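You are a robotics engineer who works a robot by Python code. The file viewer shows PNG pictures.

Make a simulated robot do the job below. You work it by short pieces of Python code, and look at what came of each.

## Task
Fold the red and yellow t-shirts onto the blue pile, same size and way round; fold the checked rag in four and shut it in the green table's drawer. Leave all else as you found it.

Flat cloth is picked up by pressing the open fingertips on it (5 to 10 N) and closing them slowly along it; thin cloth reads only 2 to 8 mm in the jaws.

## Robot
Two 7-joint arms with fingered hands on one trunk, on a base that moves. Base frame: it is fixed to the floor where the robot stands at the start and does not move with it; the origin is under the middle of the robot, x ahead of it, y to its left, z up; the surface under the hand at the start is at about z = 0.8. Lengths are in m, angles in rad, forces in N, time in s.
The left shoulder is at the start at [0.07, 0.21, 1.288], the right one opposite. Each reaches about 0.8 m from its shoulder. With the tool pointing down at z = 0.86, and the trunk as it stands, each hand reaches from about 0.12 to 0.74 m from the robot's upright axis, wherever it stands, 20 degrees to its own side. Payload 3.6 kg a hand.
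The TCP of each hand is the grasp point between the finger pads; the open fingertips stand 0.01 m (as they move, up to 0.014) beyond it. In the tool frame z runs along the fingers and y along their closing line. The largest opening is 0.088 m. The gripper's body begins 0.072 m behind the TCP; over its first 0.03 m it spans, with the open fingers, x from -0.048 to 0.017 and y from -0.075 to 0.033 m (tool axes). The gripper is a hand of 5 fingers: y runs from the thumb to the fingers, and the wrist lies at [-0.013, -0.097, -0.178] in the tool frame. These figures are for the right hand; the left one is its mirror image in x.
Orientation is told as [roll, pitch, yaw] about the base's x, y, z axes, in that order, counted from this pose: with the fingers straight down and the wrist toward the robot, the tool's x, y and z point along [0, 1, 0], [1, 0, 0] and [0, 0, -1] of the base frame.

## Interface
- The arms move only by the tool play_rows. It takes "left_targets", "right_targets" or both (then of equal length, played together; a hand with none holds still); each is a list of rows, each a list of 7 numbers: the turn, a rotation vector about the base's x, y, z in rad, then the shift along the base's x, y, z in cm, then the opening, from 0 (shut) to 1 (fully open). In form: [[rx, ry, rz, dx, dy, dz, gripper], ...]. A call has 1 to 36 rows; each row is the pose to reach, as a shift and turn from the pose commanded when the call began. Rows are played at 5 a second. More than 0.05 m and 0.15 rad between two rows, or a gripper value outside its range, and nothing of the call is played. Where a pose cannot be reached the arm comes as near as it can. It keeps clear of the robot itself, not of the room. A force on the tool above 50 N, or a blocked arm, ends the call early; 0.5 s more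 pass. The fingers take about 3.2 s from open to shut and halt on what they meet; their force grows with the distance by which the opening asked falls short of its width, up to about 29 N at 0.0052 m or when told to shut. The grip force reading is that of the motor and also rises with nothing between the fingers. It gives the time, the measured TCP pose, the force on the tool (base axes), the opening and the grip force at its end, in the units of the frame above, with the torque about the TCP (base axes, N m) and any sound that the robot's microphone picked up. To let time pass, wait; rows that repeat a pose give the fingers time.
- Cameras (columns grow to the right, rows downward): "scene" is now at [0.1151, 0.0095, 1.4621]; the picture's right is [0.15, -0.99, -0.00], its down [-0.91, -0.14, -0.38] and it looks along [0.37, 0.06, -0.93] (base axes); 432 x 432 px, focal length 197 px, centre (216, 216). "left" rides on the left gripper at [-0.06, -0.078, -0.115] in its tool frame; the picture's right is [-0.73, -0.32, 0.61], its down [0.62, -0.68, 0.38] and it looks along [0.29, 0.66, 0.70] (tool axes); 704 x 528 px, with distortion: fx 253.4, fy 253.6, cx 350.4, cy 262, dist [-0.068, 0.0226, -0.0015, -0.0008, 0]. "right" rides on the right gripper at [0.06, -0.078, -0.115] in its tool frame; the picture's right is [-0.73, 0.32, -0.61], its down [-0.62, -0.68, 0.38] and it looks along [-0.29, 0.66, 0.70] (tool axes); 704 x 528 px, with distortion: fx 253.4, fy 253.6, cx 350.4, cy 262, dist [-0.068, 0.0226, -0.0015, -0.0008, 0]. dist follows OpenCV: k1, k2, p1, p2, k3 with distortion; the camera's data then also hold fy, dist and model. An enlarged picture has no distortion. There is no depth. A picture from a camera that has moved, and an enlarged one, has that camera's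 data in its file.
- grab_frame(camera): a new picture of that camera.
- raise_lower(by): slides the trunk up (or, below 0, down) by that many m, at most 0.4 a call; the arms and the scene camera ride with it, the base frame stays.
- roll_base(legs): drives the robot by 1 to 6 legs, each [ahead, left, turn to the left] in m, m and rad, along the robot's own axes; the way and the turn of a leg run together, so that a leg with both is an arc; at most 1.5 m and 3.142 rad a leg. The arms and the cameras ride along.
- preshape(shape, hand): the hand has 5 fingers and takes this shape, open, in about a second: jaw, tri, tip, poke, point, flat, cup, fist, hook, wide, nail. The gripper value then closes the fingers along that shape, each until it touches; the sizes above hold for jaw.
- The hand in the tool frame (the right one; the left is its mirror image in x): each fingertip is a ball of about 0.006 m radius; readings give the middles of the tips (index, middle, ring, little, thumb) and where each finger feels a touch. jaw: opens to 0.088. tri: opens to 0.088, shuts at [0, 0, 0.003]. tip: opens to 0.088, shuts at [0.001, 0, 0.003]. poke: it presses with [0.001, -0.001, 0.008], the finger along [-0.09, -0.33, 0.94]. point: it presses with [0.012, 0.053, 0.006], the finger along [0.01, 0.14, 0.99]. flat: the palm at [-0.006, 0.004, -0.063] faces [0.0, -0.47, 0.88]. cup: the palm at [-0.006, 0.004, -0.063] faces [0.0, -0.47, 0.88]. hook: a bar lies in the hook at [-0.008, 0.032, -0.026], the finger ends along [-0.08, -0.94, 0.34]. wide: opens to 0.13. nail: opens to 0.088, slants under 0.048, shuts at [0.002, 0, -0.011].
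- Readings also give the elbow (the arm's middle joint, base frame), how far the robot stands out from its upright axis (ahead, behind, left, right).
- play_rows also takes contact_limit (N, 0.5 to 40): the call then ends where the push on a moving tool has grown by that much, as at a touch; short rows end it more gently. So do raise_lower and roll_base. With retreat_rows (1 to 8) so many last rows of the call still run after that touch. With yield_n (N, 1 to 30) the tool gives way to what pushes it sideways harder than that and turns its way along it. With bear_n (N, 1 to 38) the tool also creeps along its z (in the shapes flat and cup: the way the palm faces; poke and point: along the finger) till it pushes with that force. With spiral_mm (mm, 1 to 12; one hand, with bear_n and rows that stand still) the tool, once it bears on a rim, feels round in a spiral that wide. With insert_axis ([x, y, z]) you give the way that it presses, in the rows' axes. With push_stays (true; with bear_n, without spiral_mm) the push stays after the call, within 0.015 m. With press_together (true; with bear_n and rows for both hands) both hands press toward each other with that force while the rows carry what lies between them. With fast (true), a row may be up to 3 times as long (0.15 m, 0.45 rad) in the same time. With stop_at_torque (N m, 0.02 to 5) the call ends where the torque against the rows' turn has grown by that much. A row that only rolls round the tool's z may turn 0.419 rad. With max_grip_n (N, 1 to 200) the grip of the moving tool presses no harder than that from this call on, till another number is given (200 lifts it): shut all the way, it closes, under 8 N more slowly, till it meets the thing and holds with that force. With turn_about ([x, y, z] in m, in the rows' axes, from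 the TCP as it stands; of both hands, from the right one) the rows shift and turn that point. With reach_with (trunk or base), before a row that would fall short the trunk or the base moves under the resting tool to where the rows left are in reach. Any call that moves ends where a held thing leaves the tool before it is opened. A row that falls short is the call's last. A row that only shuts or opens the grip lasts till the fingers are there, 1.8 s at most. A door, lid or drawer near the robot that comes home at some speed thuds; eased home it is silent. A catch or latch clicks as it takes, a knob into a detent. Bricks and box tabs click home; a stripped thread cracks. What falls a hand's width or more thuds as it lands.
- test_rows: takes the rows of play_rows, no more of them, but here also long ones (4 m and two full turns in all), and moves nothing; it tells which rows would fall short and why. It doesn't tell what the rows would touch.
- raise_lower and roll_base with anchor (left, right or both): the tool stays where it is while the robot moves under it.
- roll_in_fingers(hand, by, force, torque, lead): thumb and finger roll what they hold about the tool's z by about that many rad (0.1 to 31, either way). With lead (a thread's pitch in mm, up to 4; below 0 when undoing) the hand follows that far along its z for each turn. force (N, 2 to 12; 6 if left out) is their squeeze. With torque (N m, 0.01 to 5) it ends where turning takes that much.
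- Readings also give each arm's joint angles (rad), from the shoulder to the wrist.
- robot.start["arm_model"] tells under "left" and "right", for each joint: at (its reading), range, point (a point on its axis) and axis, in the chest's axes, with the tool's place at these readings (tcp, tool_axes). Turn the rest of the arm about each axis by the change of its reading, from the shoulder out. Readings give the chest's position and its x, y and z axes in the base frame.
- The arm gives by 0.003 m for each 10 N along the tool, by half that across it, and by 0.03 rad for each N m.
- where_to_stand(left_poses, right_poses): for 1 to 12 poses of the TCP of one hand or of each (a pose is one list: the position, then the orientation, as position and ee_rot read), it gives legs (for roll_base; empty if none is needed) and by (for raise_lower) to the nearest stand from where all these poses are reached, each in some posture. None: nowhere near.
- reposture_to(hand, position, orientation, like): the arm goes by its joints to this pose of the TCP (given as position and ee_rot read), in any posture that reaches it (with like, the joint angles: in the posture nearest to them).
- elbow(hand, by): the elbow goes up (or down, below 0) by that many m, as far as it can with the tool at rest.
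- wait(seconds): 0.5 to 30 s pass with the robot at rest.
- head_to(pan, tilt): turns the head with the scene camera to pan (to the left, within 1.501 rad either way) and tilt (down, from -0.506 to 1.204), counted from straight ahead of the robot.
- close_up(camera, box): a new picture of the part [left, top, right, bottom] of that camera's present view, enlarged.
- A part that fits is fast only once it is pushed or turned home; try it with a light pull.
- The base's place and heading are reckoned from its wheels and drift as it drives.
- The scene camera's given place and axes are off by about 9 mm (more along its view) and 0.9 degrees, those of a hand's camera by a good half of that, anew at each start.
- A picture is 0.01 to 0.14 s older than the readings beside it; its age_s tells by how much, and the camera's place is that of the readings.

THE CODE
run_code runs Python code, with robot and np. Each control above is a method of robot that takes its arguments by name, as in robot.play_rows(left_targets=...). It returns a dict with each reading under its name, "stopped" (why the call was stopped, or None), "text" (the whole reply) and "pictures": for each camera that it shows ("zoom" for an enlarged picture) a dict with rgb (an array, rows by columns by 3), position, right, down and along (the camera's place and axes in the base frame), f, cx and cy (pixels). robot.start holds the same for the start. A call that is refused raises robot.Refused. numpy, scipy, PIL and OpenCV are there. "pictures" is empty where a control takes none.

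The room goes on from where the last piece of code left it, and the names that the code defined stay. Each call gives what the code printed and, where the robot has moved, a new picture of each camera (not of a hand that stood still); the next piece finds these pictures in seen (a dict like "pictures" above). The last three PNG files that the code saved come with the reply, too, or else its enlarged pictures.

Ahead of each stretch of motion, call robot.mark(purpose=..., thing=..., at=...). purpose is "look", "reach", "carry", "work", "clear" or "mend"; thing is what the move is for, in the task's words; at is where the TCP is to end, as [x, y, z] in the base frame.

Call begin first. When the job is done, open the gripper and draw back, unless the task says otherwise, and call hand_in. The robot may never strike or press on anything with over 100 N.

Request:
begin()

```text
The code runs in /workdir/runs/start0.
t: 0.0
left_position: [0.4965, 0.199, 0.8892]
left_ee_rot: [0.0, 0.002, 0.0]
left_wrist_force: [0.0, 0.0, 0.0]
left_ft_torque: [0.0, 0.0, 0.0]
left_grip_width: 0.0877
left_grasp_force: 0.1
left_shape: jaw
left_fingertips: [[-0.0053, 0.048, 0.0019], [0.0082, 0.0496, 0.0033], [0.0228, 0.0499, -0.0004], [0.0366, 0.0487, -0.0163], [0.0005, -0.0496, 0.0004]]
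left_joint angles: [0.316, 0.698, -0.686, 1.904, 0.288, -1.197, 0.801]
left_elbow: [0.168, 0.393, 1.061]
right_position: [0.4903, -0.1538, 0.9157]
right_ee_rot: [-0.002, 0.0, -0.002]
right_wrist_force: [0.0, 0.0, 0.0]
right_ft_torque: [0.0, 0.0, 0.0]
right_grip_width: 0.0877
right_grasp_force: 0.0
right_shape: jaw
right_fingertips: [[0.0054, 0.0492, 0.0018], [-0.0094, 0.0497, 0.0028], [-0.0227, 0.0496, 0.0003], [-0.0358, 0.0474, -0.0166], [-0.0001, -0.0505, 0.0011]]
right_joint angles: [0.956, 0.834, -1.484, 1.977, 0.403, -1.196, 1.353]
right_elbow: [0.257, -0.418, 1.159]
trunk travel left (down, up): [-0.824, 0.116]
robot x, y, heading: [0.0032, 0.0017, -0.003]
stands out: [0.56, 0.27, 0.47, 0.48]
chest position: [0.0031, 0.0, 1.2881]
chest axes: [[1.0, 0.0, -0.0024], [0.0, 1.0, 0.0], [0.0024, 0.0, 1.0]]
head pan, tilt: [0.154, 1.18]
at 0 s; pictures: scene, right, left
```

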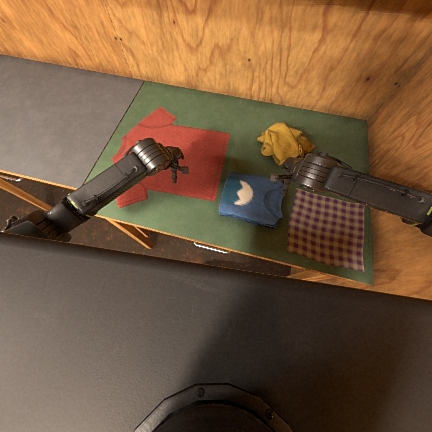

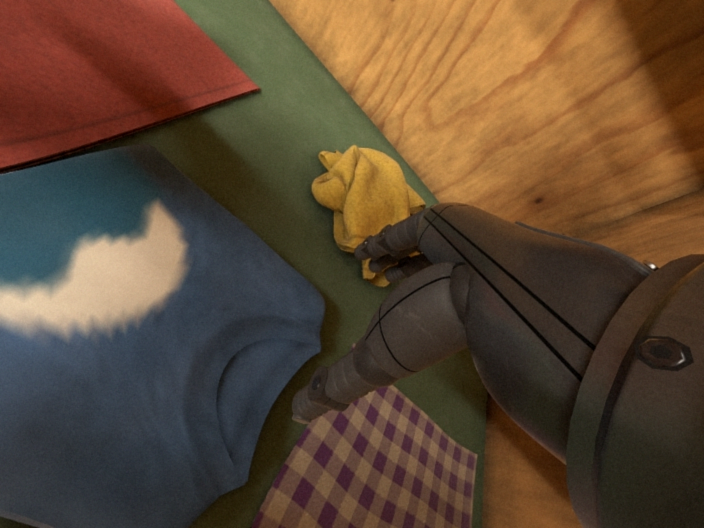

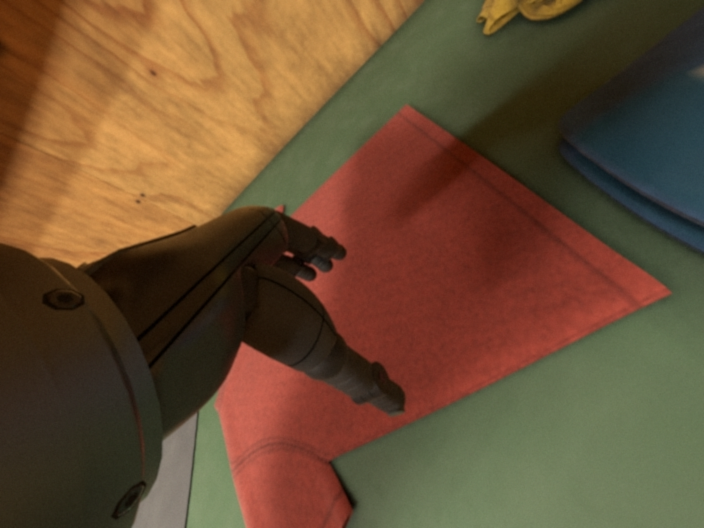

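```python
import json, os
from PIL import Image
print(robot.start.keys())
print(robot.start['text'] if 'text' in robot.start else '')
for k,v in robot.start['pictures'].items():
    print(k,{a:(b if a!='rgb' else b.shape) for a,b in v.items()})
print(robot.start['arm_model'])
r=robot.close_up(camera='scene',box=[80,70,240,230])
z1=r['pictures']['zoom']
print({a:(b if a!='rgb' else b.shape) for a,b in z1.items()})
r=robot.close_up(camera='scene',box=[200,100,380,280])
z2=r['pictures']['zoom']
r=robot.close_up(camera='scene',box=[140,190,320,310])
z3=r['pictures']['zoom']
print(os.getcwd())
```

```text
dict_keys(['stopped', 'text', 't', 'left_position', 'left_ee_rot', 'left_wrist_force', 'left_ft_torque', 'left_grip_width', 'left_grasp_force', 'left_shape', 'left_fingertips', 'left_joint angles', 'left_elbow', 'right_position', 'right_ee_rot', 'right_wrist_force', 'right_ft_torque', 'right_grip_width', 'right_grasp_force', 'right_shape', 'right_fingertips', 'right_joint angles', 'right_elbow', 'trunk travel left (down, up)', 'robot x, y, heading', 'stands out', 'chest position', 'chest axes', 'head pan, tilt', 'pictures', 'arm_model'])
t: 0.0
left_position: [0.4965, 0.199, 0.8892]
left_ee_rot: [0.0, 0.002, 0.0]
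left_wrist_force: [0.0, 0.0, 0.0]
left_ft_torque: [0.0, 0.0, 0.0]
left_grip_width: 0.0877
left_grasp_force: 0.1
left_shape: jaw
left_fingertips: [[-0.0053, 0.048, 0.0019], [0.0082, 0.0496, 0.0033], [0.0228, 0.0499, -0.0004], [0.0366, 0.0487, -0.0163], [0.0005, -0.0496, 0.0004]]
left_joint angles: [0.316, 0.698, -0.686, 1.904, 0.288, -1.197, 0.801]
left_elbow: [0.168, 0.393, 1.061]
right_position: [0.4903, -0.1538, 0.9157]
right_ee_rot: [-0.002, 0.0, -0.002]
right_wrist_force: [0.0, 0.0, 0.0]
right_ft_torque: [0.0, 0.0, 0.0]
right_grip_width: 0.0877
right_grasp_force: 0.0
right_shape: jaw
right_fingertips: [[0.0054, 0.0492, 0.0018], [-0.0094, 0.0497, 0.0028], [-0.0227, 0.0496, 0.0003], [-0.0358, 0.0474, -0.0166], [-0.0001, -0.0505, 0.0011]]
right_joint angles: [0.956, 0.834, -1.484, 1.977, 0.403, -1.196, 1.353]
right_elbow: [0.257, -0.418, 1.159]
trunk travel left (down, up): [-0.824, 0.116]
robot x, y, heading: [0.0032, 0.0017, -0.003]
stands out: [0.56, 0.27, 0.47, 0.48]
chest position: [0.0031, 0.0, 1.2881]
chest axes: [[1.0, 0.0, -0.0024], [0.0, 1.0, 0.0], [0.0024, 0.0, 1.0]]
head pan, tilt: [0.154, 1.18]
scene {'position': array([0.1151, 0.0095, 1.4621]), 'right': array([ 1.529e-01, -9.882e-01, -3.000e-04]), 'down': array([-0.9144, -0.1413, -0.3793]), 'along': array([ 0.3748,  0.0583, -0.9253]), 'f': 197.4, 'cx': 216.0, 'cy': 216.0, 'age_s': 0.046, 'rgb': (432, 432, 3)}
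right {'position': array([ 0.4121, -0.094 ,  1.0307]), 'right': array([ 0.3223, -0.7257,  0.608 ]), 'down': array([-0.6827, -0.6231, -0.3818]), 'along': array([ 0.6558, -0.292 , -0.6962]), 'f': 253.4, 'cx': 350.4, 'cy': 262.0, 'fy': 253.6, 'dist': array([-0.068 ,  0.0226, -0.0015, -0.0008,  0.    ]), 'model': 'radial', 'age_s': 0.043, 'rgb': (528, 704, 3)}
left {'position': array([0.4179, 0.1389, 1.0046]), 'right': array([-0.3239, -0.7263, -0.6063]), 'down': array([-0.6814,  0.6236, -0.3831]), 'along': array([ 0.6564,  0.289 , -0.697 ]), 'f': 253.4, 'cx': 350.4, 'cy': 262.0, 'fy': 253.6, 'dist': array([-0.068 ,  0.0226, -0.0015, -0.0008,  0.    ]), 'model': 'radial', 'age_s': 0.028, 'rgb': (528, 704, 3)}
{'left': {'at': [0.31556, 0.69866, -0.68591, 1.90433, 0.28833, -1.1966, 0.80146], 'range': [[-1.15192, 2.96706], [-0.40143, 2.56563], [-2.56563, 2.56563], [0.03491, 2.51327], [-2.86234, 2.86234], [-1.41372, 1.41372], [-3.00197, 3.00197]], 'point': [[0.0669, 0.1423, 0.0003], [0.0669, 0.2103, 0.0003], [0.0889, 0.2694, -0.0666], [0.1654, 0.3934, -0.227], [0.2489, 0.3442, -0.239], [0.3947, 0.2117, -0.219], [0.428, 0.2117, -0.2628]], 'axis': [[0.0, -1.0, 0.0], [0.9499, 0.0, 0.3126], [-0.2393, -0.6432, 0.7274], [-0.4461, -0.5925, -0.6707], [-0.7365, 0.6689, -0.1011], [-0.5723, -0.6958, -0.4341], [-0.6049, 0.0008, 0.7963]], 'slides': [False, False, False, False, False, False, False], 'tcp': [0.4923, 0.199, -0.3964], 'tool_axes': [[0.0004, 1.0, -0.0007], [1.0, -0.0004, 0.0039], [0.0039, -0.0007, -1.0]]}, 'right': {'at': [0.95574, 0.83497, -1.48266, 1.97816, 0.40247, -1.1959, 1.35246], 'range': [[-1.15192, 2.96706], [-0.40143, 2.56563], [-2.56563, 2.56563], [0.03491, 2.51327], [-2.86234, 2.86234], [-1.41372, 1.41372], [-3.00197, 3.00197]], 'point': [[0.0669, -0.1424, 0.0003], [0.0669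, -0.2103, 0.0003], [0.1175, -0.2785, -0.0352], [0.2545, -0.4182, -0.1284], [0.3124, -0.3458, -0.1587], [0.3884, -0.166, -0.1925], [0.4216, -0.1661, -0.2363]], 'axis': [[0.0, -1.0, 0.0], [-0.575, 0.0, -0.8182], [0.5492, -0.7412, -0.386], [0.5194, -0.0591, 0.8525], [0.3835, 0.9076, -0.1707], [0.777, -0.2172, 0.5909], [0.605, -0.0019, -0.7962]], 'slides': [False, False, False, False, False, False, False], 'tcp': [0.486, -0.1538, -0.3699], 'tool_axes': [[0.0017, 1.0, -0.0012], [1.0, -0.0017, 0.004], [0.004, -0.0012, -1.0]]}}
{'position': array([0.1151, 0.0095, 1.4621]), 'right': array([ 1.529e-01, -9.882e-01, -3.000e-04]), 'down': array([-0.9144, -0.1413, -0.3793]), 'along': array([ 0.3748,  0.0583, -0.9253]), 'f': 533.0, 'cx': 367.2, 'cy': 394.2, 'age_s': 0.046, 'rgb': (432, 432, 3)}
/workdir/runs/start0
at 0 s; pictures: 002_zoom.png, 003_zoom.png, 004_zoom.png
```

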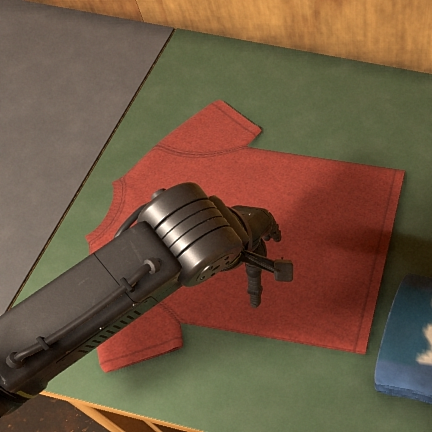

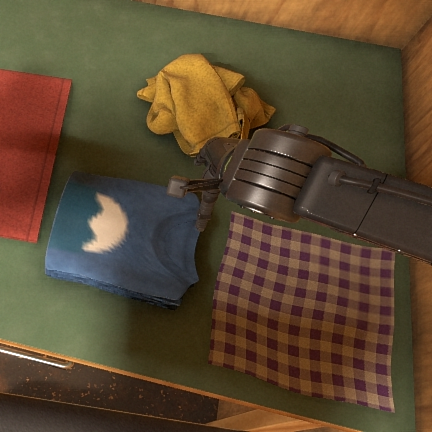

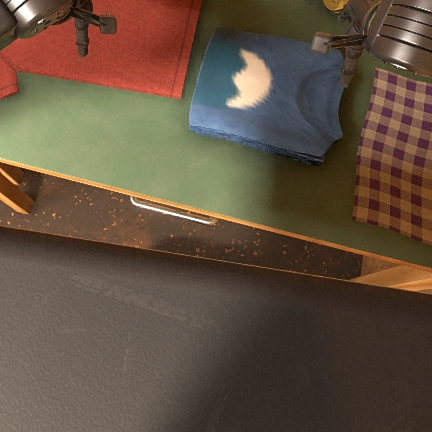

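```python
import cv2
from PIL import Image, ImageDraw
def proj(cam,P):
    P=np.asarray(P,float); d=P-np.asarray(cam['position'])
    x=d@cam['right']; y=d@cam['down']; z=d@cam['along']
    u=x/z; v=y/z
    if cam.get('dist') is not None:
        k1,k2,p1,p2,k3=cam['dist']; r2=u*u+v*v
        rad=1+k1*r2+k2*r2**2+k3*r2**3
        u,v=u*rad+2*p1*u*v+p2*(r2+2*u*u), v*rad+p1*(r2+2*v*v)+2*p2*u*v
    return np.stack([cam['cx']+cam['f']*u, cam['cy']+cam.get('fy',cam['f'])*v],-1), z
def ray(cam,px):
    u=(px[0]-cam['cx'])/cam['f']; v=(px[1]-cam['cy'])/cam.get('fy',cam['f'])
    if cam.get('dist') is not None:
        p=cv2.undistortPointsIter(np.array([[[u,v]]],float),np.eye(3),np.array(cam['dist'],float),None,None,(3,50,1e-9))[0,0]; u,v=p
    d=u*np.array(cam['right'])+v*np.array(cam['down'])+np.array(cam['along'])
    return d/np.linalg.norm(d)
def hit(cam,px,z=0.8):
    d=ray(cam,px); p=np.array(cam['position']); return p+d*(z-p[2])/d[2]
def tri(obs):
    A=np.zeros((3,3)); b=np.zeros(3)
    for c,px in obs:
        d=ray(c,px); M=np.eye(3)-np.outer(d,d); A+=M; b+=M@np.array(c['position'])
    P=np.linalg.solve(A,b)
    return P,[float(np.linalg.norm(np.cross(P-np.array(c['position']),ray(c,px)))) for c,px in obs]
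def ortho(cams,xr=(0.25,0.95),yr=(-0.65,0.65),z=0.8,s=1000,grid=0.05,name=None):
    # image: up = +x, left = +y
    if isinstance(cams,dict): cams=[cams]
    H=int(round((xr[1]-xr[0])*s)); W=int(round((yr[1]-yr[0])*s))
    X=xr[1]-(np.arange(H)+.5)/s; Y=yr[1]-(np.arange(W)+.5)/s
    XX,YY=np.meshgrid(X,Y,indexing='ij'); P=np.stack([XX,YY,np.full_like(XX,z)],-1)
    out=np.zeros((H,W,3),np.uint8)
    for cam in cams:
        uv,dz=proj(cam,P); h,w=cam['rgb'].shape[:2]
        uv=uv-0.5
        m=(dz>0.02)&(uv[...,0]>=0)&(uv[...,0]<=w-1)&(uv[...,1]>=0)&(uv[...,1]<=h-1)
        im=cv2.remap(np.ascontiguousarray(cam['rgb']),uv[...,0].astype(np.float32),uv[...,1].astype(np.float32),cv2.INTER_CUBIC)
        out[m]=im[m]
    raw=out.copy()
    im=Image.fromarray(out); 
    if grid:
        d=ImageDraw.Draw(im,'RGBA')
        for x in np.arange(np.ceil(xr[0]/grid-1e-6)*grid,xr[1],grid):
            r=(xr[1]-x)*s; d.line([(0,r),(W,r)],fill=(255,255,255,60)); d.text((2,r-11),'%.2f'%x,fill=(255,255,0,255))
        for y in np.arange(np.ceil(yr[0]/grid-1e-6)*grid,yr[1],grid):
            c=(yr[1]-y)*s; d.line([(c,0),(c,H)],fill=(255,255,255,60)); d.text((c+2,2),'%.2f'%y,fill=(255,255,0,255))
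    if name: im.save(name)
    return im,raw
def tiles(box,n=72):
    out=[]
    for t in np.arange(box[1],box[3],n):
        for l in np.arange(box[0],box[2],n):
            l2=int(min(l,432-n)); t2=int(min(t,432-n))
            out.append(robot.close_up(camera='scene',box=[l2,t2,l2+n,t2+n])['pictures']['zoom'])
    return out
S0=robot.start['pictures']
T0=tiles([76,70,380,290],76)
ortho([S0['scene']]+T0,name='o1.png')
ortho([S0['left']],xr=(0.3,0.85),yr=(-0.2,0.55),name='o2.png')
ortho([S0['right']],xr=(0.3,0.85),yr=(-0.55,0.2),name='o3.png')
```

```text
at 0 s; pictures: o1.png, o2.png, o3.png
```

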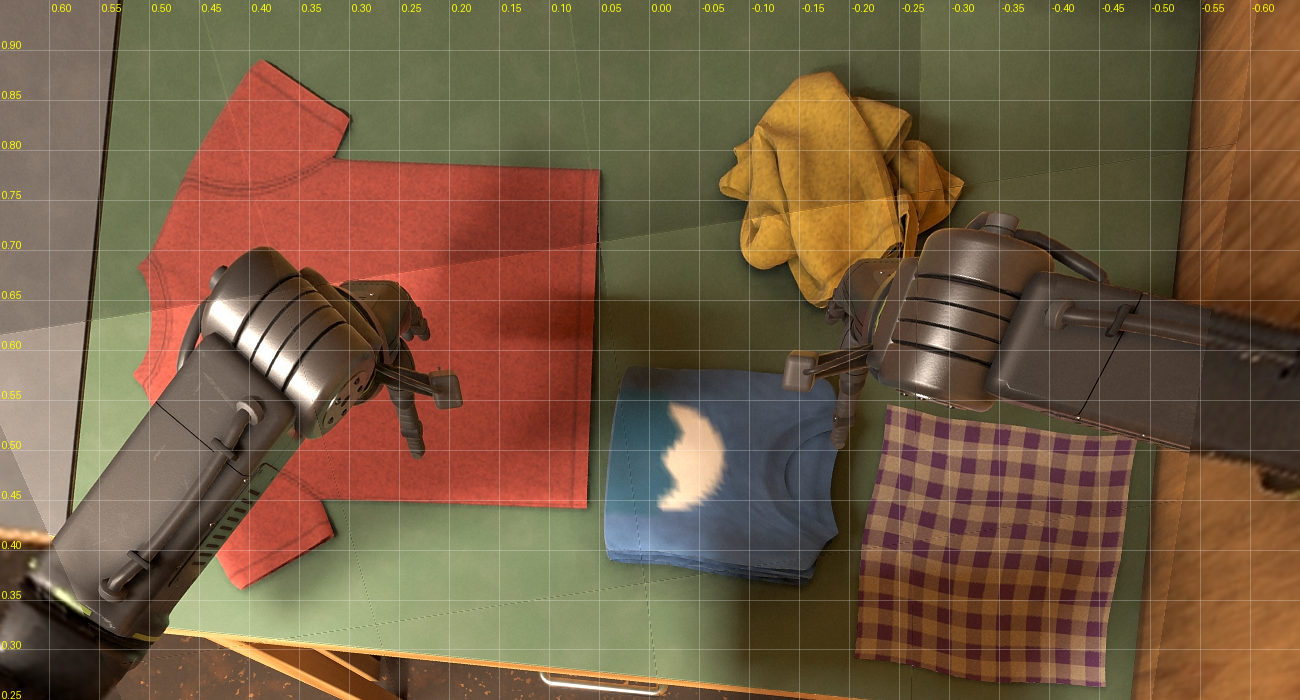

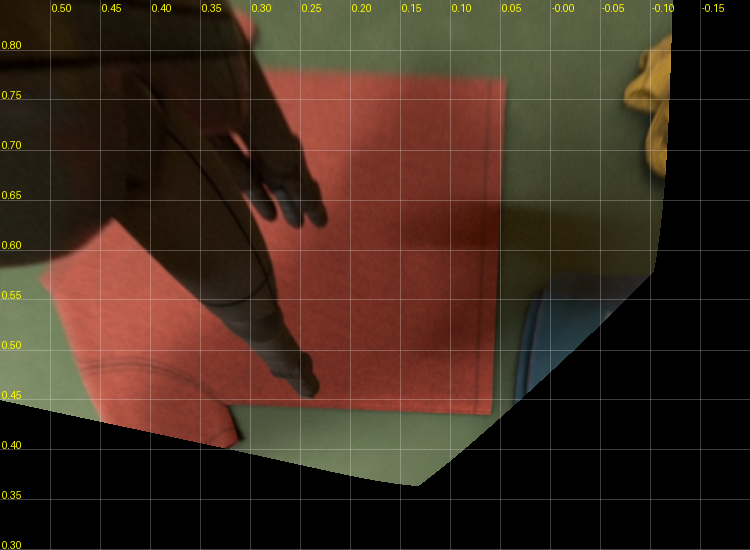

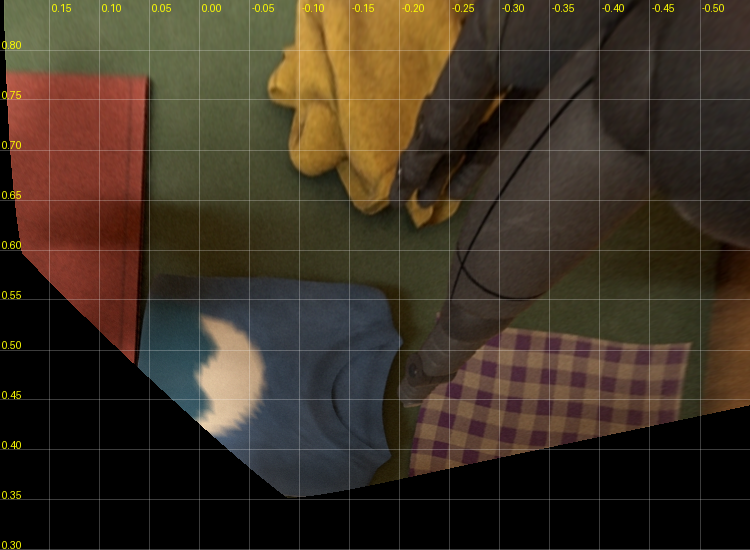

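```python
def cu(cam,box):
    return robot.close_up(camera=cam,box=[int(b) for b in box])['pictures']['zoom']
def sheet(ims,name,cols=3,size=None):
    ims=[Image.fromarray(i['rgb']) if isinstance(i,dict) else (Image.fromarray(i) if isinstance(i,np.ndarray) else i) for i in ims]
    if size: ims=[i.resize((int(i.width*size),int(i.height*size)),Image.LANCZOS) for i in ims]
    w=max(i.width for i in ims); h=max(i.height for i in ims); rows=(len(ims)+cols-1)//cols
    S=Image.new('RGB',(w*min(cols,len(ims)),h*rows))
    for k,i in enumerate(ims): S.paste(i,((k%cols)*w,(k//cols)*h))
    S.save(name)
a=cu('scene',[100,110,172,182]); b=cu('scene',[215,160,287,232]); c=cu('scene',[250,110,322,182])
d=cu('scene',[280,180,432,332]); e=cu('scene',[290,40,432,182]); f_=cu('scene',[0,150,170,320])
sheet([a,b,c,d,e,f_],'s1.png')
g=cu('left',[170,350,370,500]); h=cu('left',[524,60,704,260]); i_=cu('right',[280,120,460,300]); j=cu('right',[100,240,400,528])
sheet([g,h,i_,j],'s2.png',cols=2)
```

```text
at 0 s; pictures: s1.png, s2.png
```

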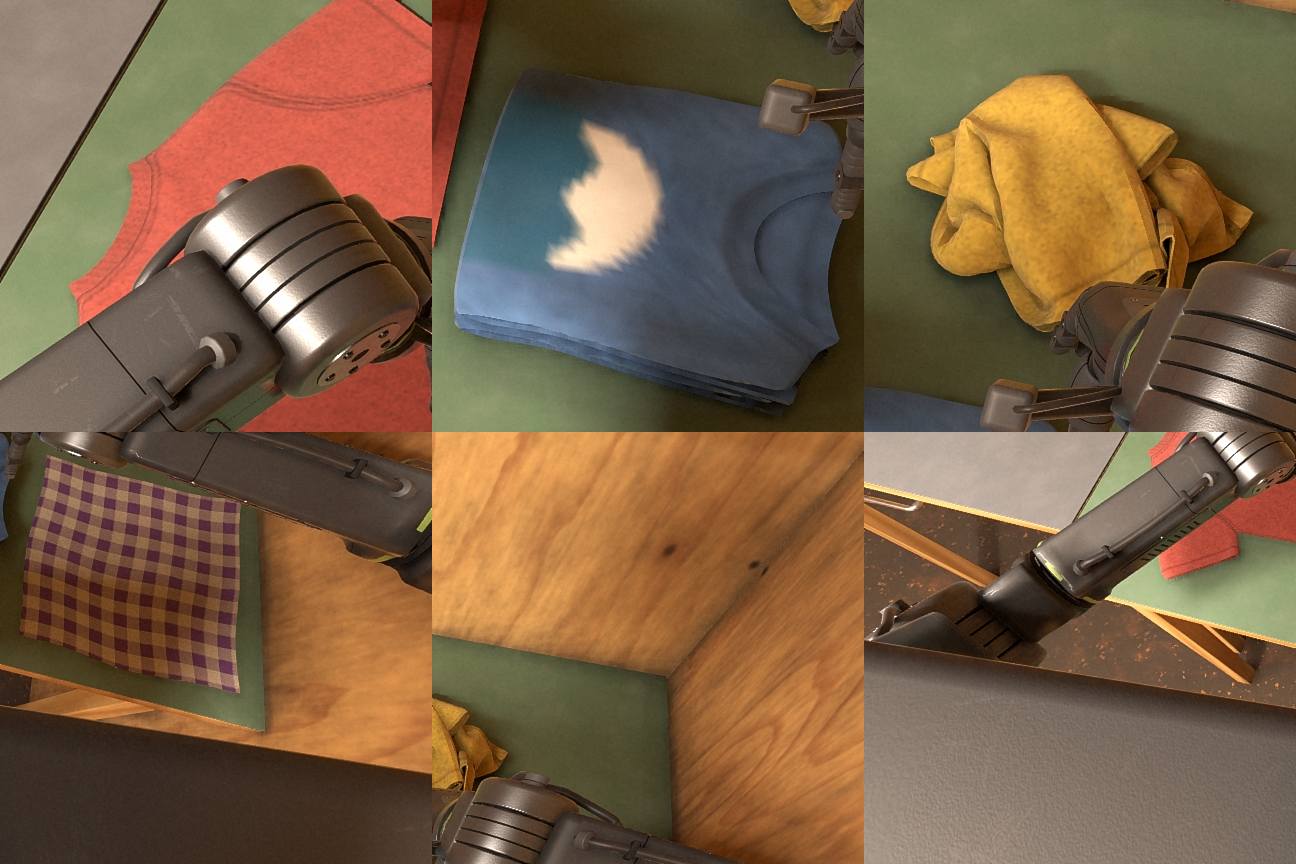

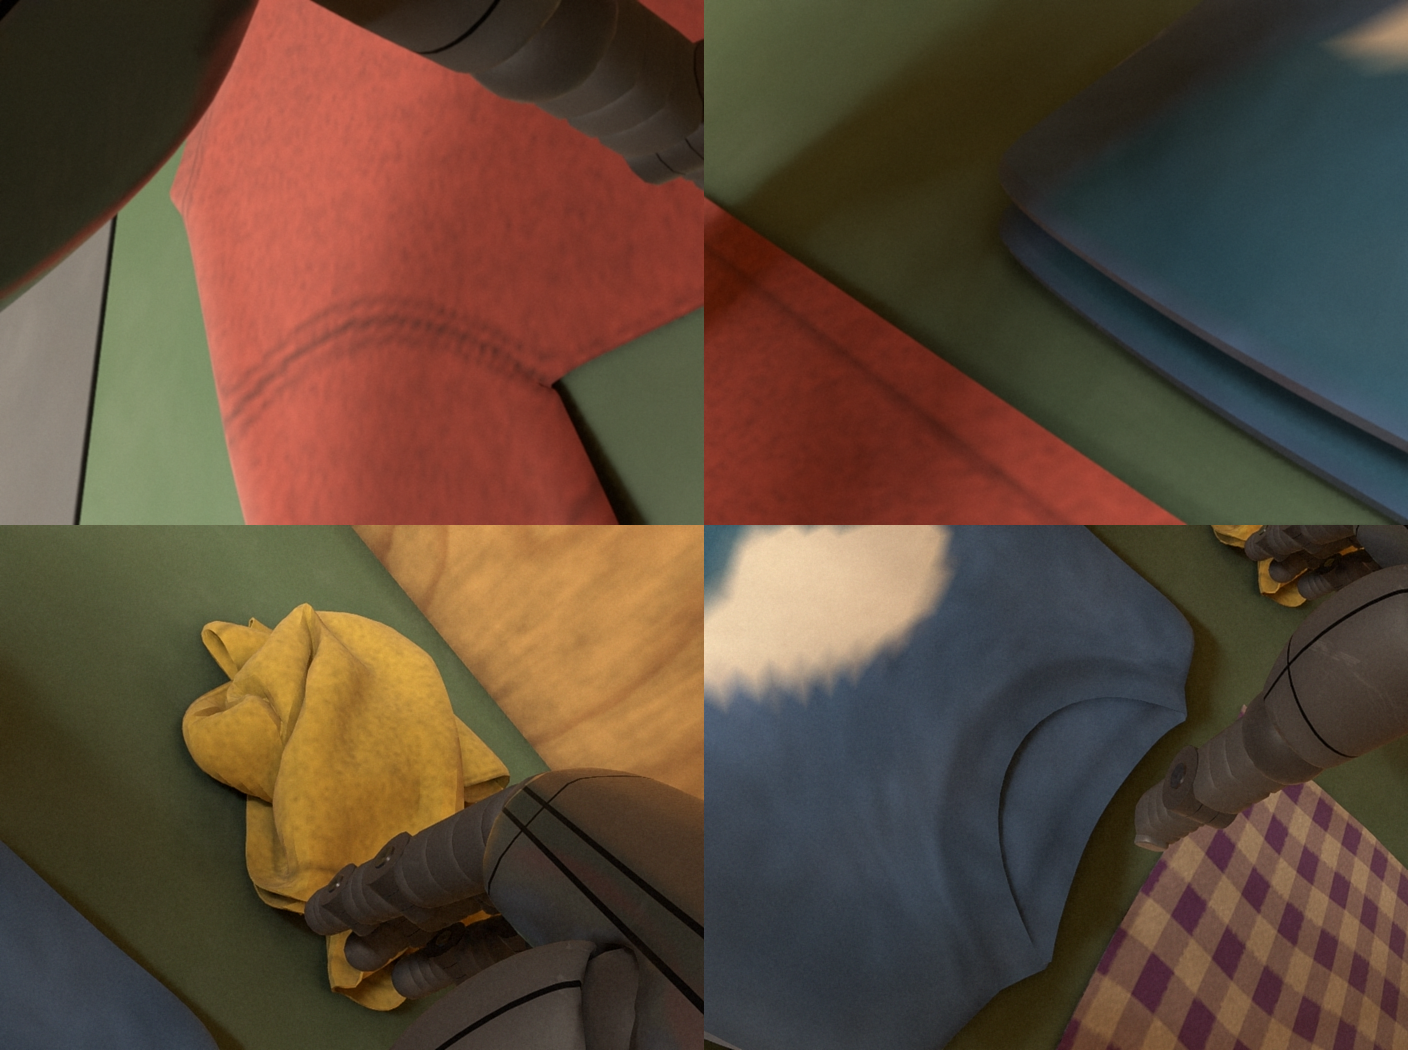

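```python
from scipy.spatial.transform import Rotation as Rot
R0=np.array([[0,1,0],[1,0,0],[0,0,-1.]]).T
def Rrpy(rpy): return Rot.from_euler('xyz',rpy).as_matrix()
def toolR(rpy): return Rrpy(rpy)@R0
def tips(r,h):
    return np.array(r[h+'_position'])+np.array(r[h+'_fingertips'])@toolR(r[h+'_ee_rot']).T
def over(cam,pts,rad=0.006,scale=2,col=(0,255,0)):
    im=Image.fromarray(cam['rgb']); im=im.resize((im.width*scale,im.height*scale),Image.LANCZOS); d=ImageDraw.Draw(im)
    for P in pts:
        uv,z=proj(cam,P)
        if z<=0: continue
        rr=max(2,cam['f']*rad/z*scale); u,v=uv*scale
        d.ellipse([u-rr,v-rr,u+rr,v+rr],outline=col)
    return im
def cu_at(camname,P,half=36,cam=None):
    cam=cam or robot.grab_frame(camera=camname)['pictures'][camname]
    uv,_=proj(cam,P); h,w=cam['rgb'].shape[:2]
    hx=half*w/h
    l=np.clip(uv[0]-hx,0,w-2*hx); t=np.clip(uv[1]-half,0,h-2*half)
    return cu(camname,[l,t,l+2*hx,t+2*half])
st=robot.start
a=cu_at('scene',st['left_position'],24); b=cu_at('scene',st['right_position'],24)
sheet([over(a,tips(st,'left')),over(b,tips(st,'right'))],'s1.png',cols=2)
sheet([over(S0['left'],tips(st,'left'),scale=2).crop((400,400,1000,900)),over(S0['right'],tips(st,'right'),scale=2).crop((450,400,1050,900))],'s2.png',cols=2)
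ortho([S0['scene']],xr=(0.15,1.15),yr=(-0.7,0.8),name='o1.png')
for nm,px in dict(backL=(145,81),backR=(367,120),frontR=(373,284),frontL=(80,187)).items(): print(nm,hit(S0['scene'],px))
print('leg foot',hit(S0['scene'],(151,247),0))
```

```text
backL [1.0550134  0.51703493 0.8       ]
backR [ 0.95176541 -0.55238553  0.8       ]
frontR [ 0.22882464 -0.47715778  0.8       ]
frontL [0.42262287 0.58821756 0.8       ]
leg foot [0.38361724 0.54623272 0.        ]
at 0 s; pictures: s1.png, s2.png, o1.png
```

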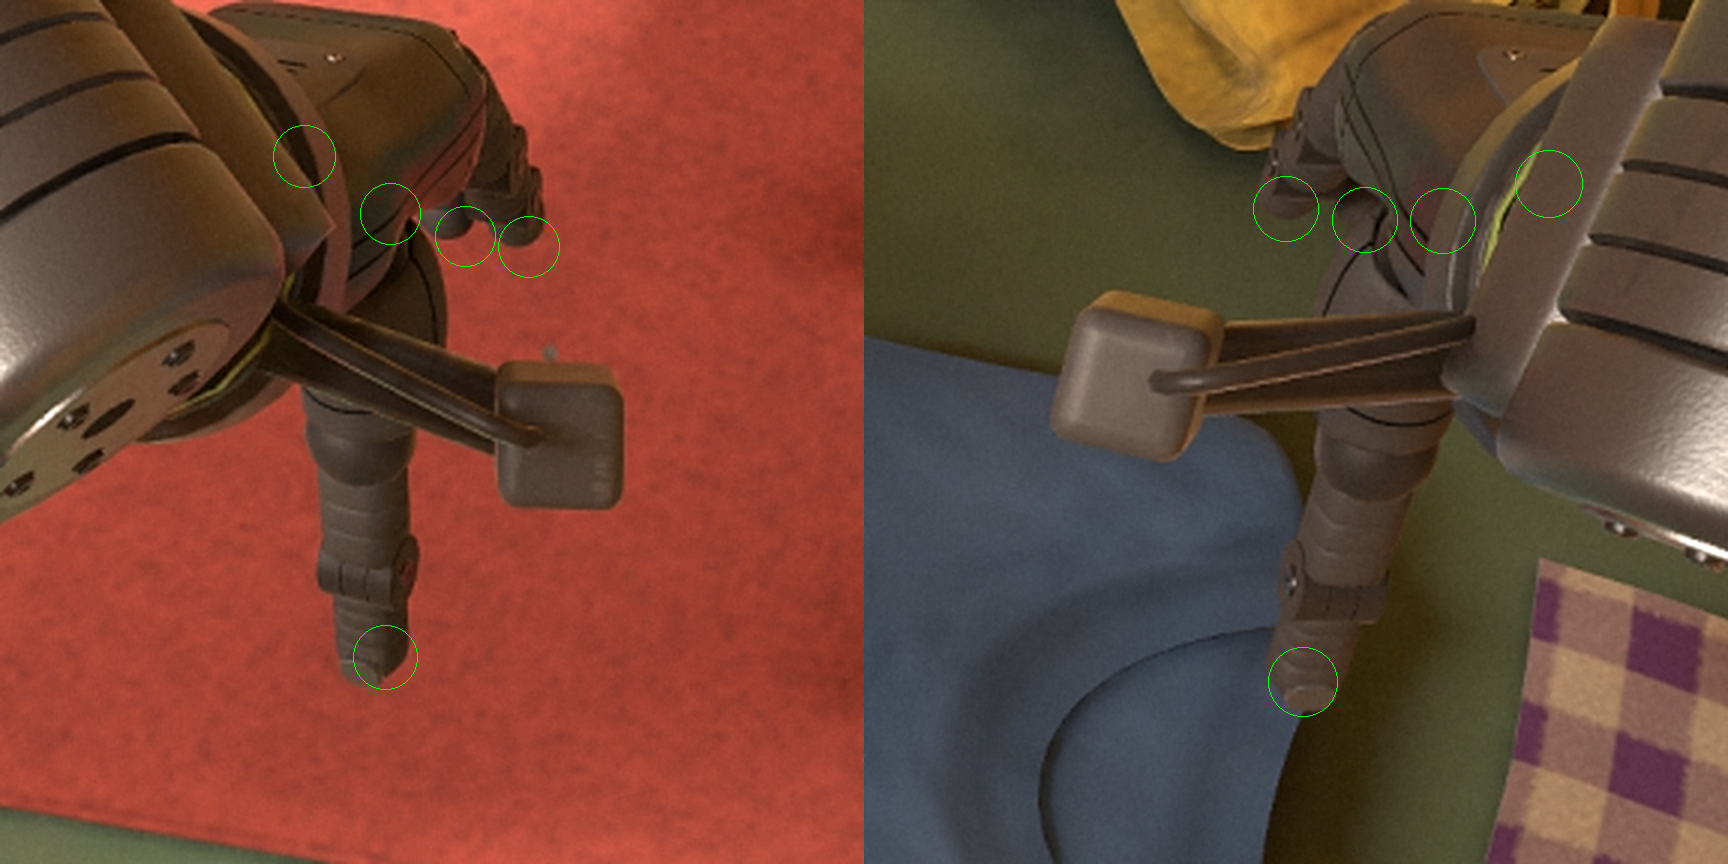

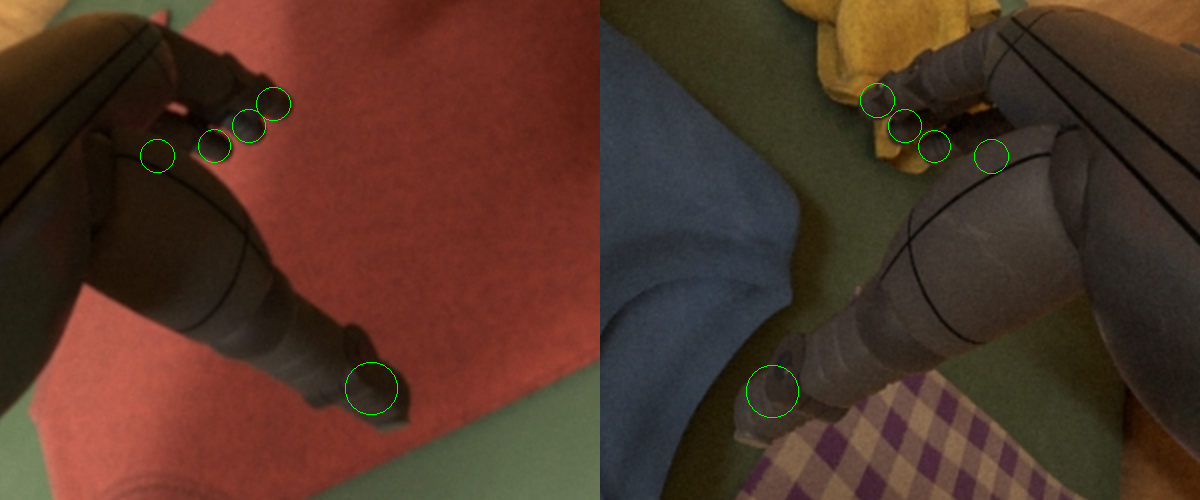

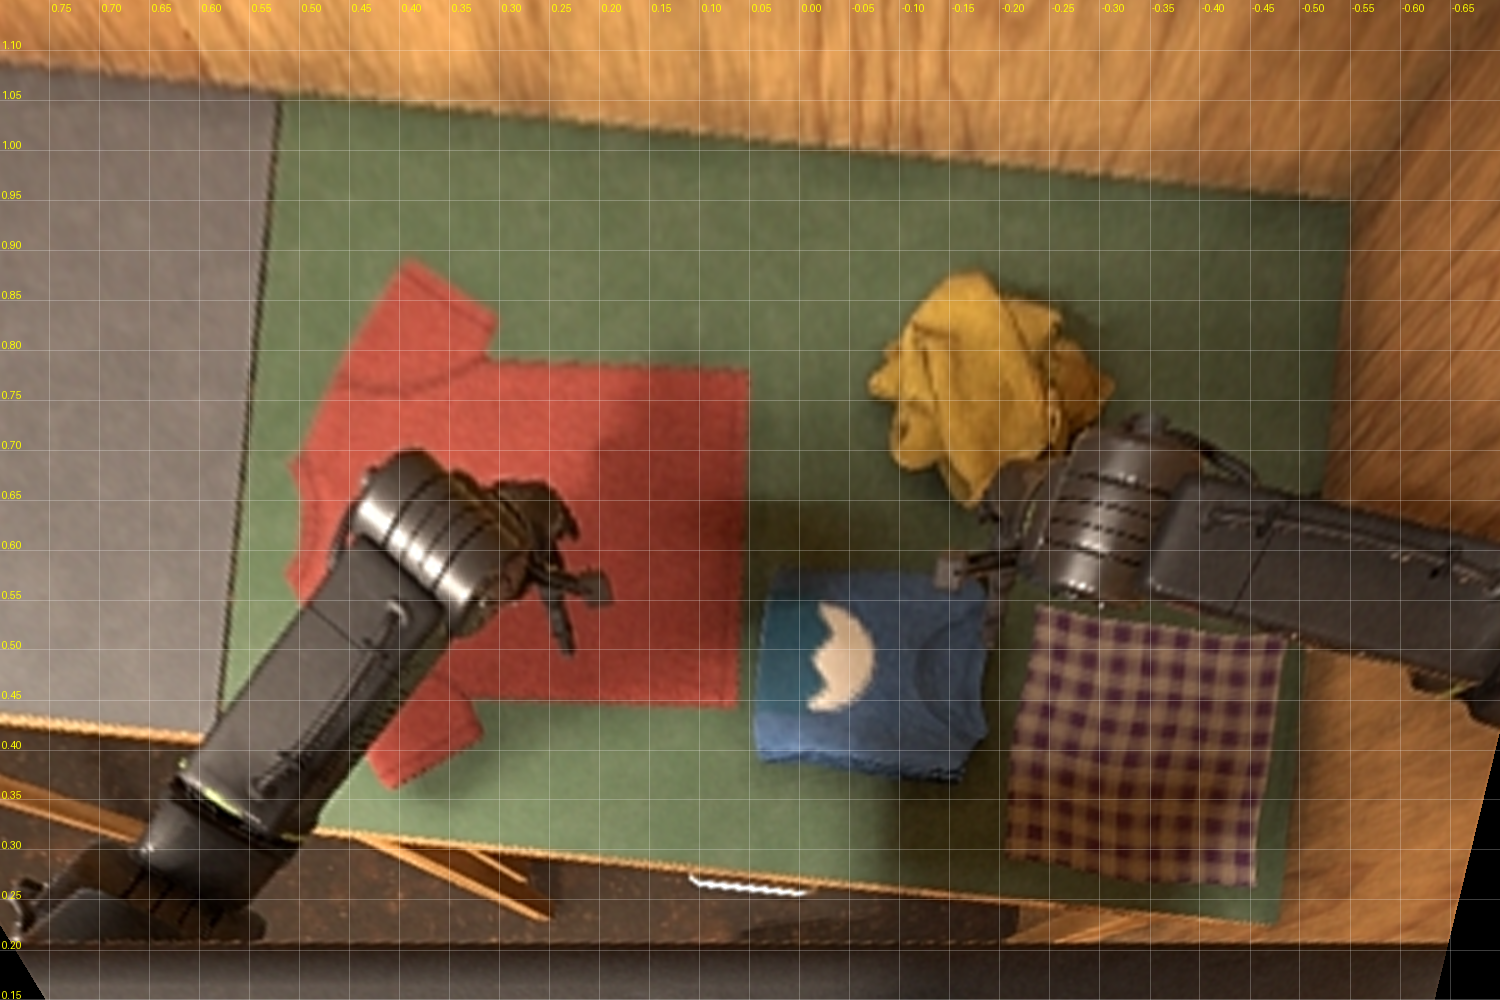

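```python
a=cu('scene',[215,160,287,232]); j=cu('right',[100,240,400,528])
print(j['rgb'].shape,a['rgb'].shape)
# collar near tip, collar front low point
print(tri([(a,(838-432,343)),(j,(1050-704,965-525))]))
print(tri([(a,(755-432,245)),(j,(1000-704,800-525))]))
print('red hem far',tri([(S0['left'],(408,105)),(S0['right'],(260,90))]), tri([(S0['left'],(408,105)),(z1,(405,171))]))
print('red hem near',tri([(S0['left'],(671,293)),(z1,(366,354))]))
for dx,dz in [(-30,0),(-36,0),(-42,0),(-48,0),(-30,-10),(-36,-10),(-42,-10)]:
    r=robot.test_rows(left_targets=[[0,0,0,dx,-15,dz,1]])
    print(dx,dz,r['text'][:400])
```

```text
(525, 704, 3) (432, 432, 3)
(array([ 0.3965261 , -0.17461217,  0.84146421]), [0.0006978201250070892, 0.0006978201250071346])
(array([ 0.42495088, -0.11776449,  0.89084549]), [0.0027187702148374266, 0.0027187702148374006])
red hem far (array([0.75864318, 0.04635814, 0.80593315]), [0.0014727944867242674, 0.0014727944867244207]) (array([0.77277053, 0.04658166, 0.80050265]), [0.005437204335874596, 0.005437204335874631])
red hem near (array([0.43610603, 0.06246302, 0.80959157]), [0.0019241638255961702, 0.001924163825596081])
-30 0 every row is in reach
left fingertips at the last pose, as now bent (base frame): [[0.245, 0.044, 0.888], [0.246, 0.058, 0.887], [0.246, 0.072, 0.89], [0.244, 0.085, 0.906], [0.146, 0.049, 0.889]]
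-36 0 every row is in reach
left fingertips at the last pose, as now bent (base frame): [[0.185, 0.044, 0.888], [0.186, 0.058, 0.887], [0.186, 0.072, 0.89], [0.184, 0.085, 0.906], [0.086, 0.049, 0.889]]
-42 0 left hand would fall short: row 1 (row 1: the arm would meet the robot's body; short by 0.025 m and 0.0 rad; no clear posture reaches the last pose from here; it does with the base -0.1 m ahead and 0.0 to the left; it does with the tool turned by [0.0, 0.262, 0.0] rad about the base axes; with reach_with the robot looks for a place from which the rows are in reach)
left fingertips at the last pose
-48 0 left hand would fall short: row 1 (row 1: the arm would meet the robot's body; short by 0.077 m and 0.0 rad; no clear posture reaches the last pose from here; it does with the base -0.1 m ahead and 0.0 to the left; it does with the tool turned by [-0.367, 0.367, 0.0] rad about the base axes; with reach_with the robot looks for a place from which the rows are in reach)
left fingertips at the last p
-30 -10 every row is in reach
left fingertips at the last pose, as now bent (base frame): [[0.245, 0.044, 0.788], [0.246, 0.058, 0.787], [0.246, 0.072, 0.79], [0.244, 0.085, 0.806], [0.146, 0.049, 0.789]]
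-36 -10 every row is in reach
left fingertips at the last pose, as now bent (base frame): [[0.185, 0.044, 0.788], [0.186, 0.058, 0.787], [0.186, 0.072, 0.79], [0.184, 0.085, 0.806], [0.086, 0.049, 0.789]]
-42 -10 left hand would fall short: row 1 (row 1: the arm would meet the robot's body; short by 0.011 m and 0.0 rad; the last pose is in reach with the trunk moved by 0.05 m; with reach_with the robot looks for a place from which the rows are in reach)
left fingertips at the last pose, as now bent (base frame): [[0.125, 0.044, 0.788], [0.126, 0.058, 0.787], [0.126, 0.072, 0.79], [0.124, 0.085, 0.806], [0.
at 0 s; pictures: scene, 031_zoom.png, 032_zoom.png
```

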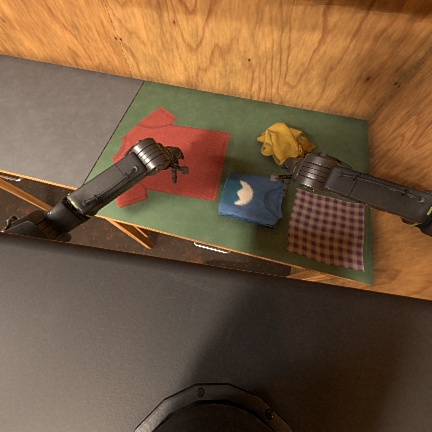

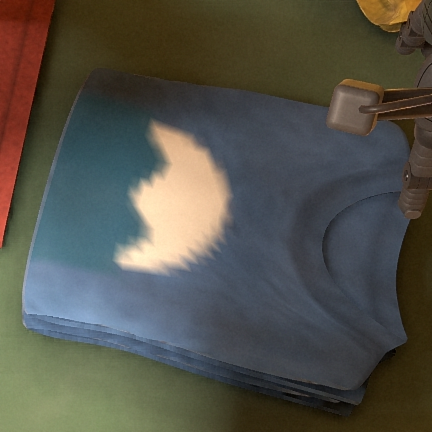

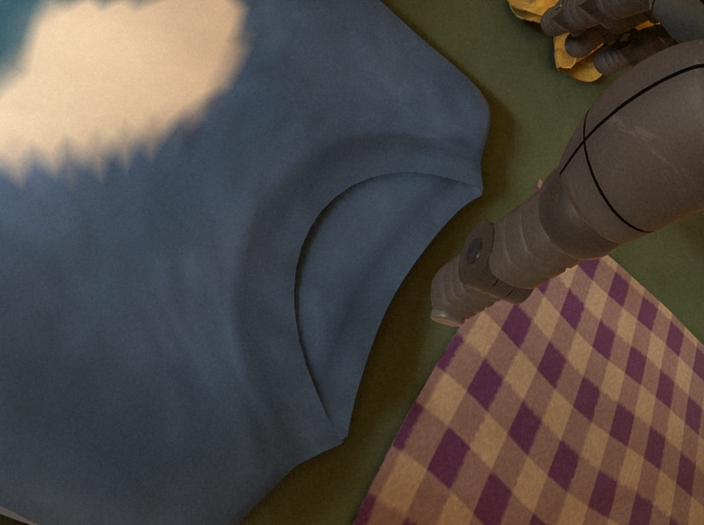

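```python
ia,_=ortho([a],xr=(0.33,0.60),yr=(-0.22,0.08),z=0.838,s=2000,grid=0.02)
ib,_=ortho([S0['right']],xr=(0.33,0.60),yr=(-0.22,0.08),z=0.838,s=2000,grid=0.02)
sheet([ia,ib],'o1.png',cols=2)
r=robot.test_rows(left_targets=[[0,0,0,0,0,-5,1]]); print({k:v for k,v in r.items() if k!='pictures'})
pl=np.array(st['left_position']); pr=np.array(st['right_position'])
def emu(L,Rr,base,dz=0):
    o=np.array([base[0],base[1],dz])
    l=[list(p[3:6])+list((np.array(p[:3])-o-pl)*100)+[1] for p in L]
    r_=[list(p[3:6])+list((np.array(p[:3])-o-pr)*100)+[1] for p in Rr]
    t=robot.test_rows(left_targets=l,right_targets=r_)['text']
    return '\n'.join(x for x in t.split('\n') if 'fingertips' not in x)
L=[[0.855,0.385,0.81,0,0,0],[0.70,0.385,0.96,0,-0.3,0],[0.55,0.385,0.82,0,-0.5,0],[0.39,0.40,0.81,0,0,0],[0.52,0.4,0.95,0,0.2,0],[0.66,0.4,0.82,0,0.4,0]]
Rr=[[0.76,0.07,0.81,0,0,0],[0.70,0.07,0.87,0,-0.3,0],[0.64,0.07,0.82,0,-0.5,0],[0.45,0.08,0.81,0,0,0],[0.52,0.08,0.87,0,0.2,0],[0.57,0.08,0.82,0,0.4,0]]
for base,dz in [((0.17,0.22),0),((0.19,0.22),0),((0.21,0.22),0),((0.17,0.22),-0.07)]:
    print(base,dz,emu(L,Rr,base,dz))
for z in (0.75,0.68,0.6):
  for x in (0.12,0.08,0.04):
    t=robot.test_rows(left_targets=[[0,0,0,(0.25-pl[0])*100,-15,(z-pl[2])*100,1],[0,0,0,(x-pl[0])*100,-17,(z-pl[2])*100,1]])['text']
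    print(z,x,t[:170].split('\n')[0])
```

```text
{'stopped': None, 'text': 'every row is in reach\nleft fingertips at the last pose, as now bent (base frame): [[0.545, 0.194, 0.838], [0.546, 0.208, 0.837], [0.546, 0.222, 0.84], [0.544, 0.235, 0.856], [0.446, 0.199, 0.839]]', 'every row is in reach': '', 'left fingertips at the last pose, as now bent (base frame)': [[0.545, 0.194, 0.838], [0.546, 0.208, 0.837], [0.546, 0.222, 0.84], [0.544, 0.235, 0.856], [0.446, 0.199, 0.839]]}
(0.17, 0.22) 0 every row is in reach
(0.19, 0.22) 0 every row is in reach
(0.21, 0.22) 0 left hand would fall short: row 5 (row 5: joint 4 at its end (1 is at the shoulder); short by 0.093 m and 0.105 rad; another posture of the arm reaches the last pose; with reach_with the robot looks for a place from which the rows are in reach)
(0.17, 0.22) -0.07 left hand would fall short: row 4, 5, 6 (row 4: joint 4 at its end (1 is at the shoulder); short by 0.01 m and 0.035 rad; another posture of the arm reaches the last pose; with reach_with the robot looks for a place from which the rows are in reach)
right hand would fall short: row 5, 6 (row 5: the arm would meet the robot's body; short by 0.05 m and 0.122 rad; another posture of the arm reaches the last pose; with reach_with the robot looks for a place from which the rows are in reach)
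0.75 0.12 every row is in reach
0.75 0.08 every row is in reach
0.75 0.04 left hand would fall short: row 2 (row 2: the arm would meet the robot's body; short by 0.051 m and 0.0 rad; no clear posture reaches the last pose from here; it does wit
0.68 0.12 every row is in reach
0.68 0.08 every row is in reach
0.68 0.04 left hand would fall short: row 2 (row 2: the arm would meet the robot's body; short by 0.041 m and 0.0 rad; no clear posture reaches the last pose from here; it does wit
0.6 0.12 every row is in reach
0.6 0.08 every row is in reach
0.6 0.04 left hand would fall short: row 2 (row 2: the arm would meet the robot's body; short by 0.041 m and 0.0 rad; no clear posture reaches the last pose from here; it does wit
at 0 s; pictures: scene, o1.png
```

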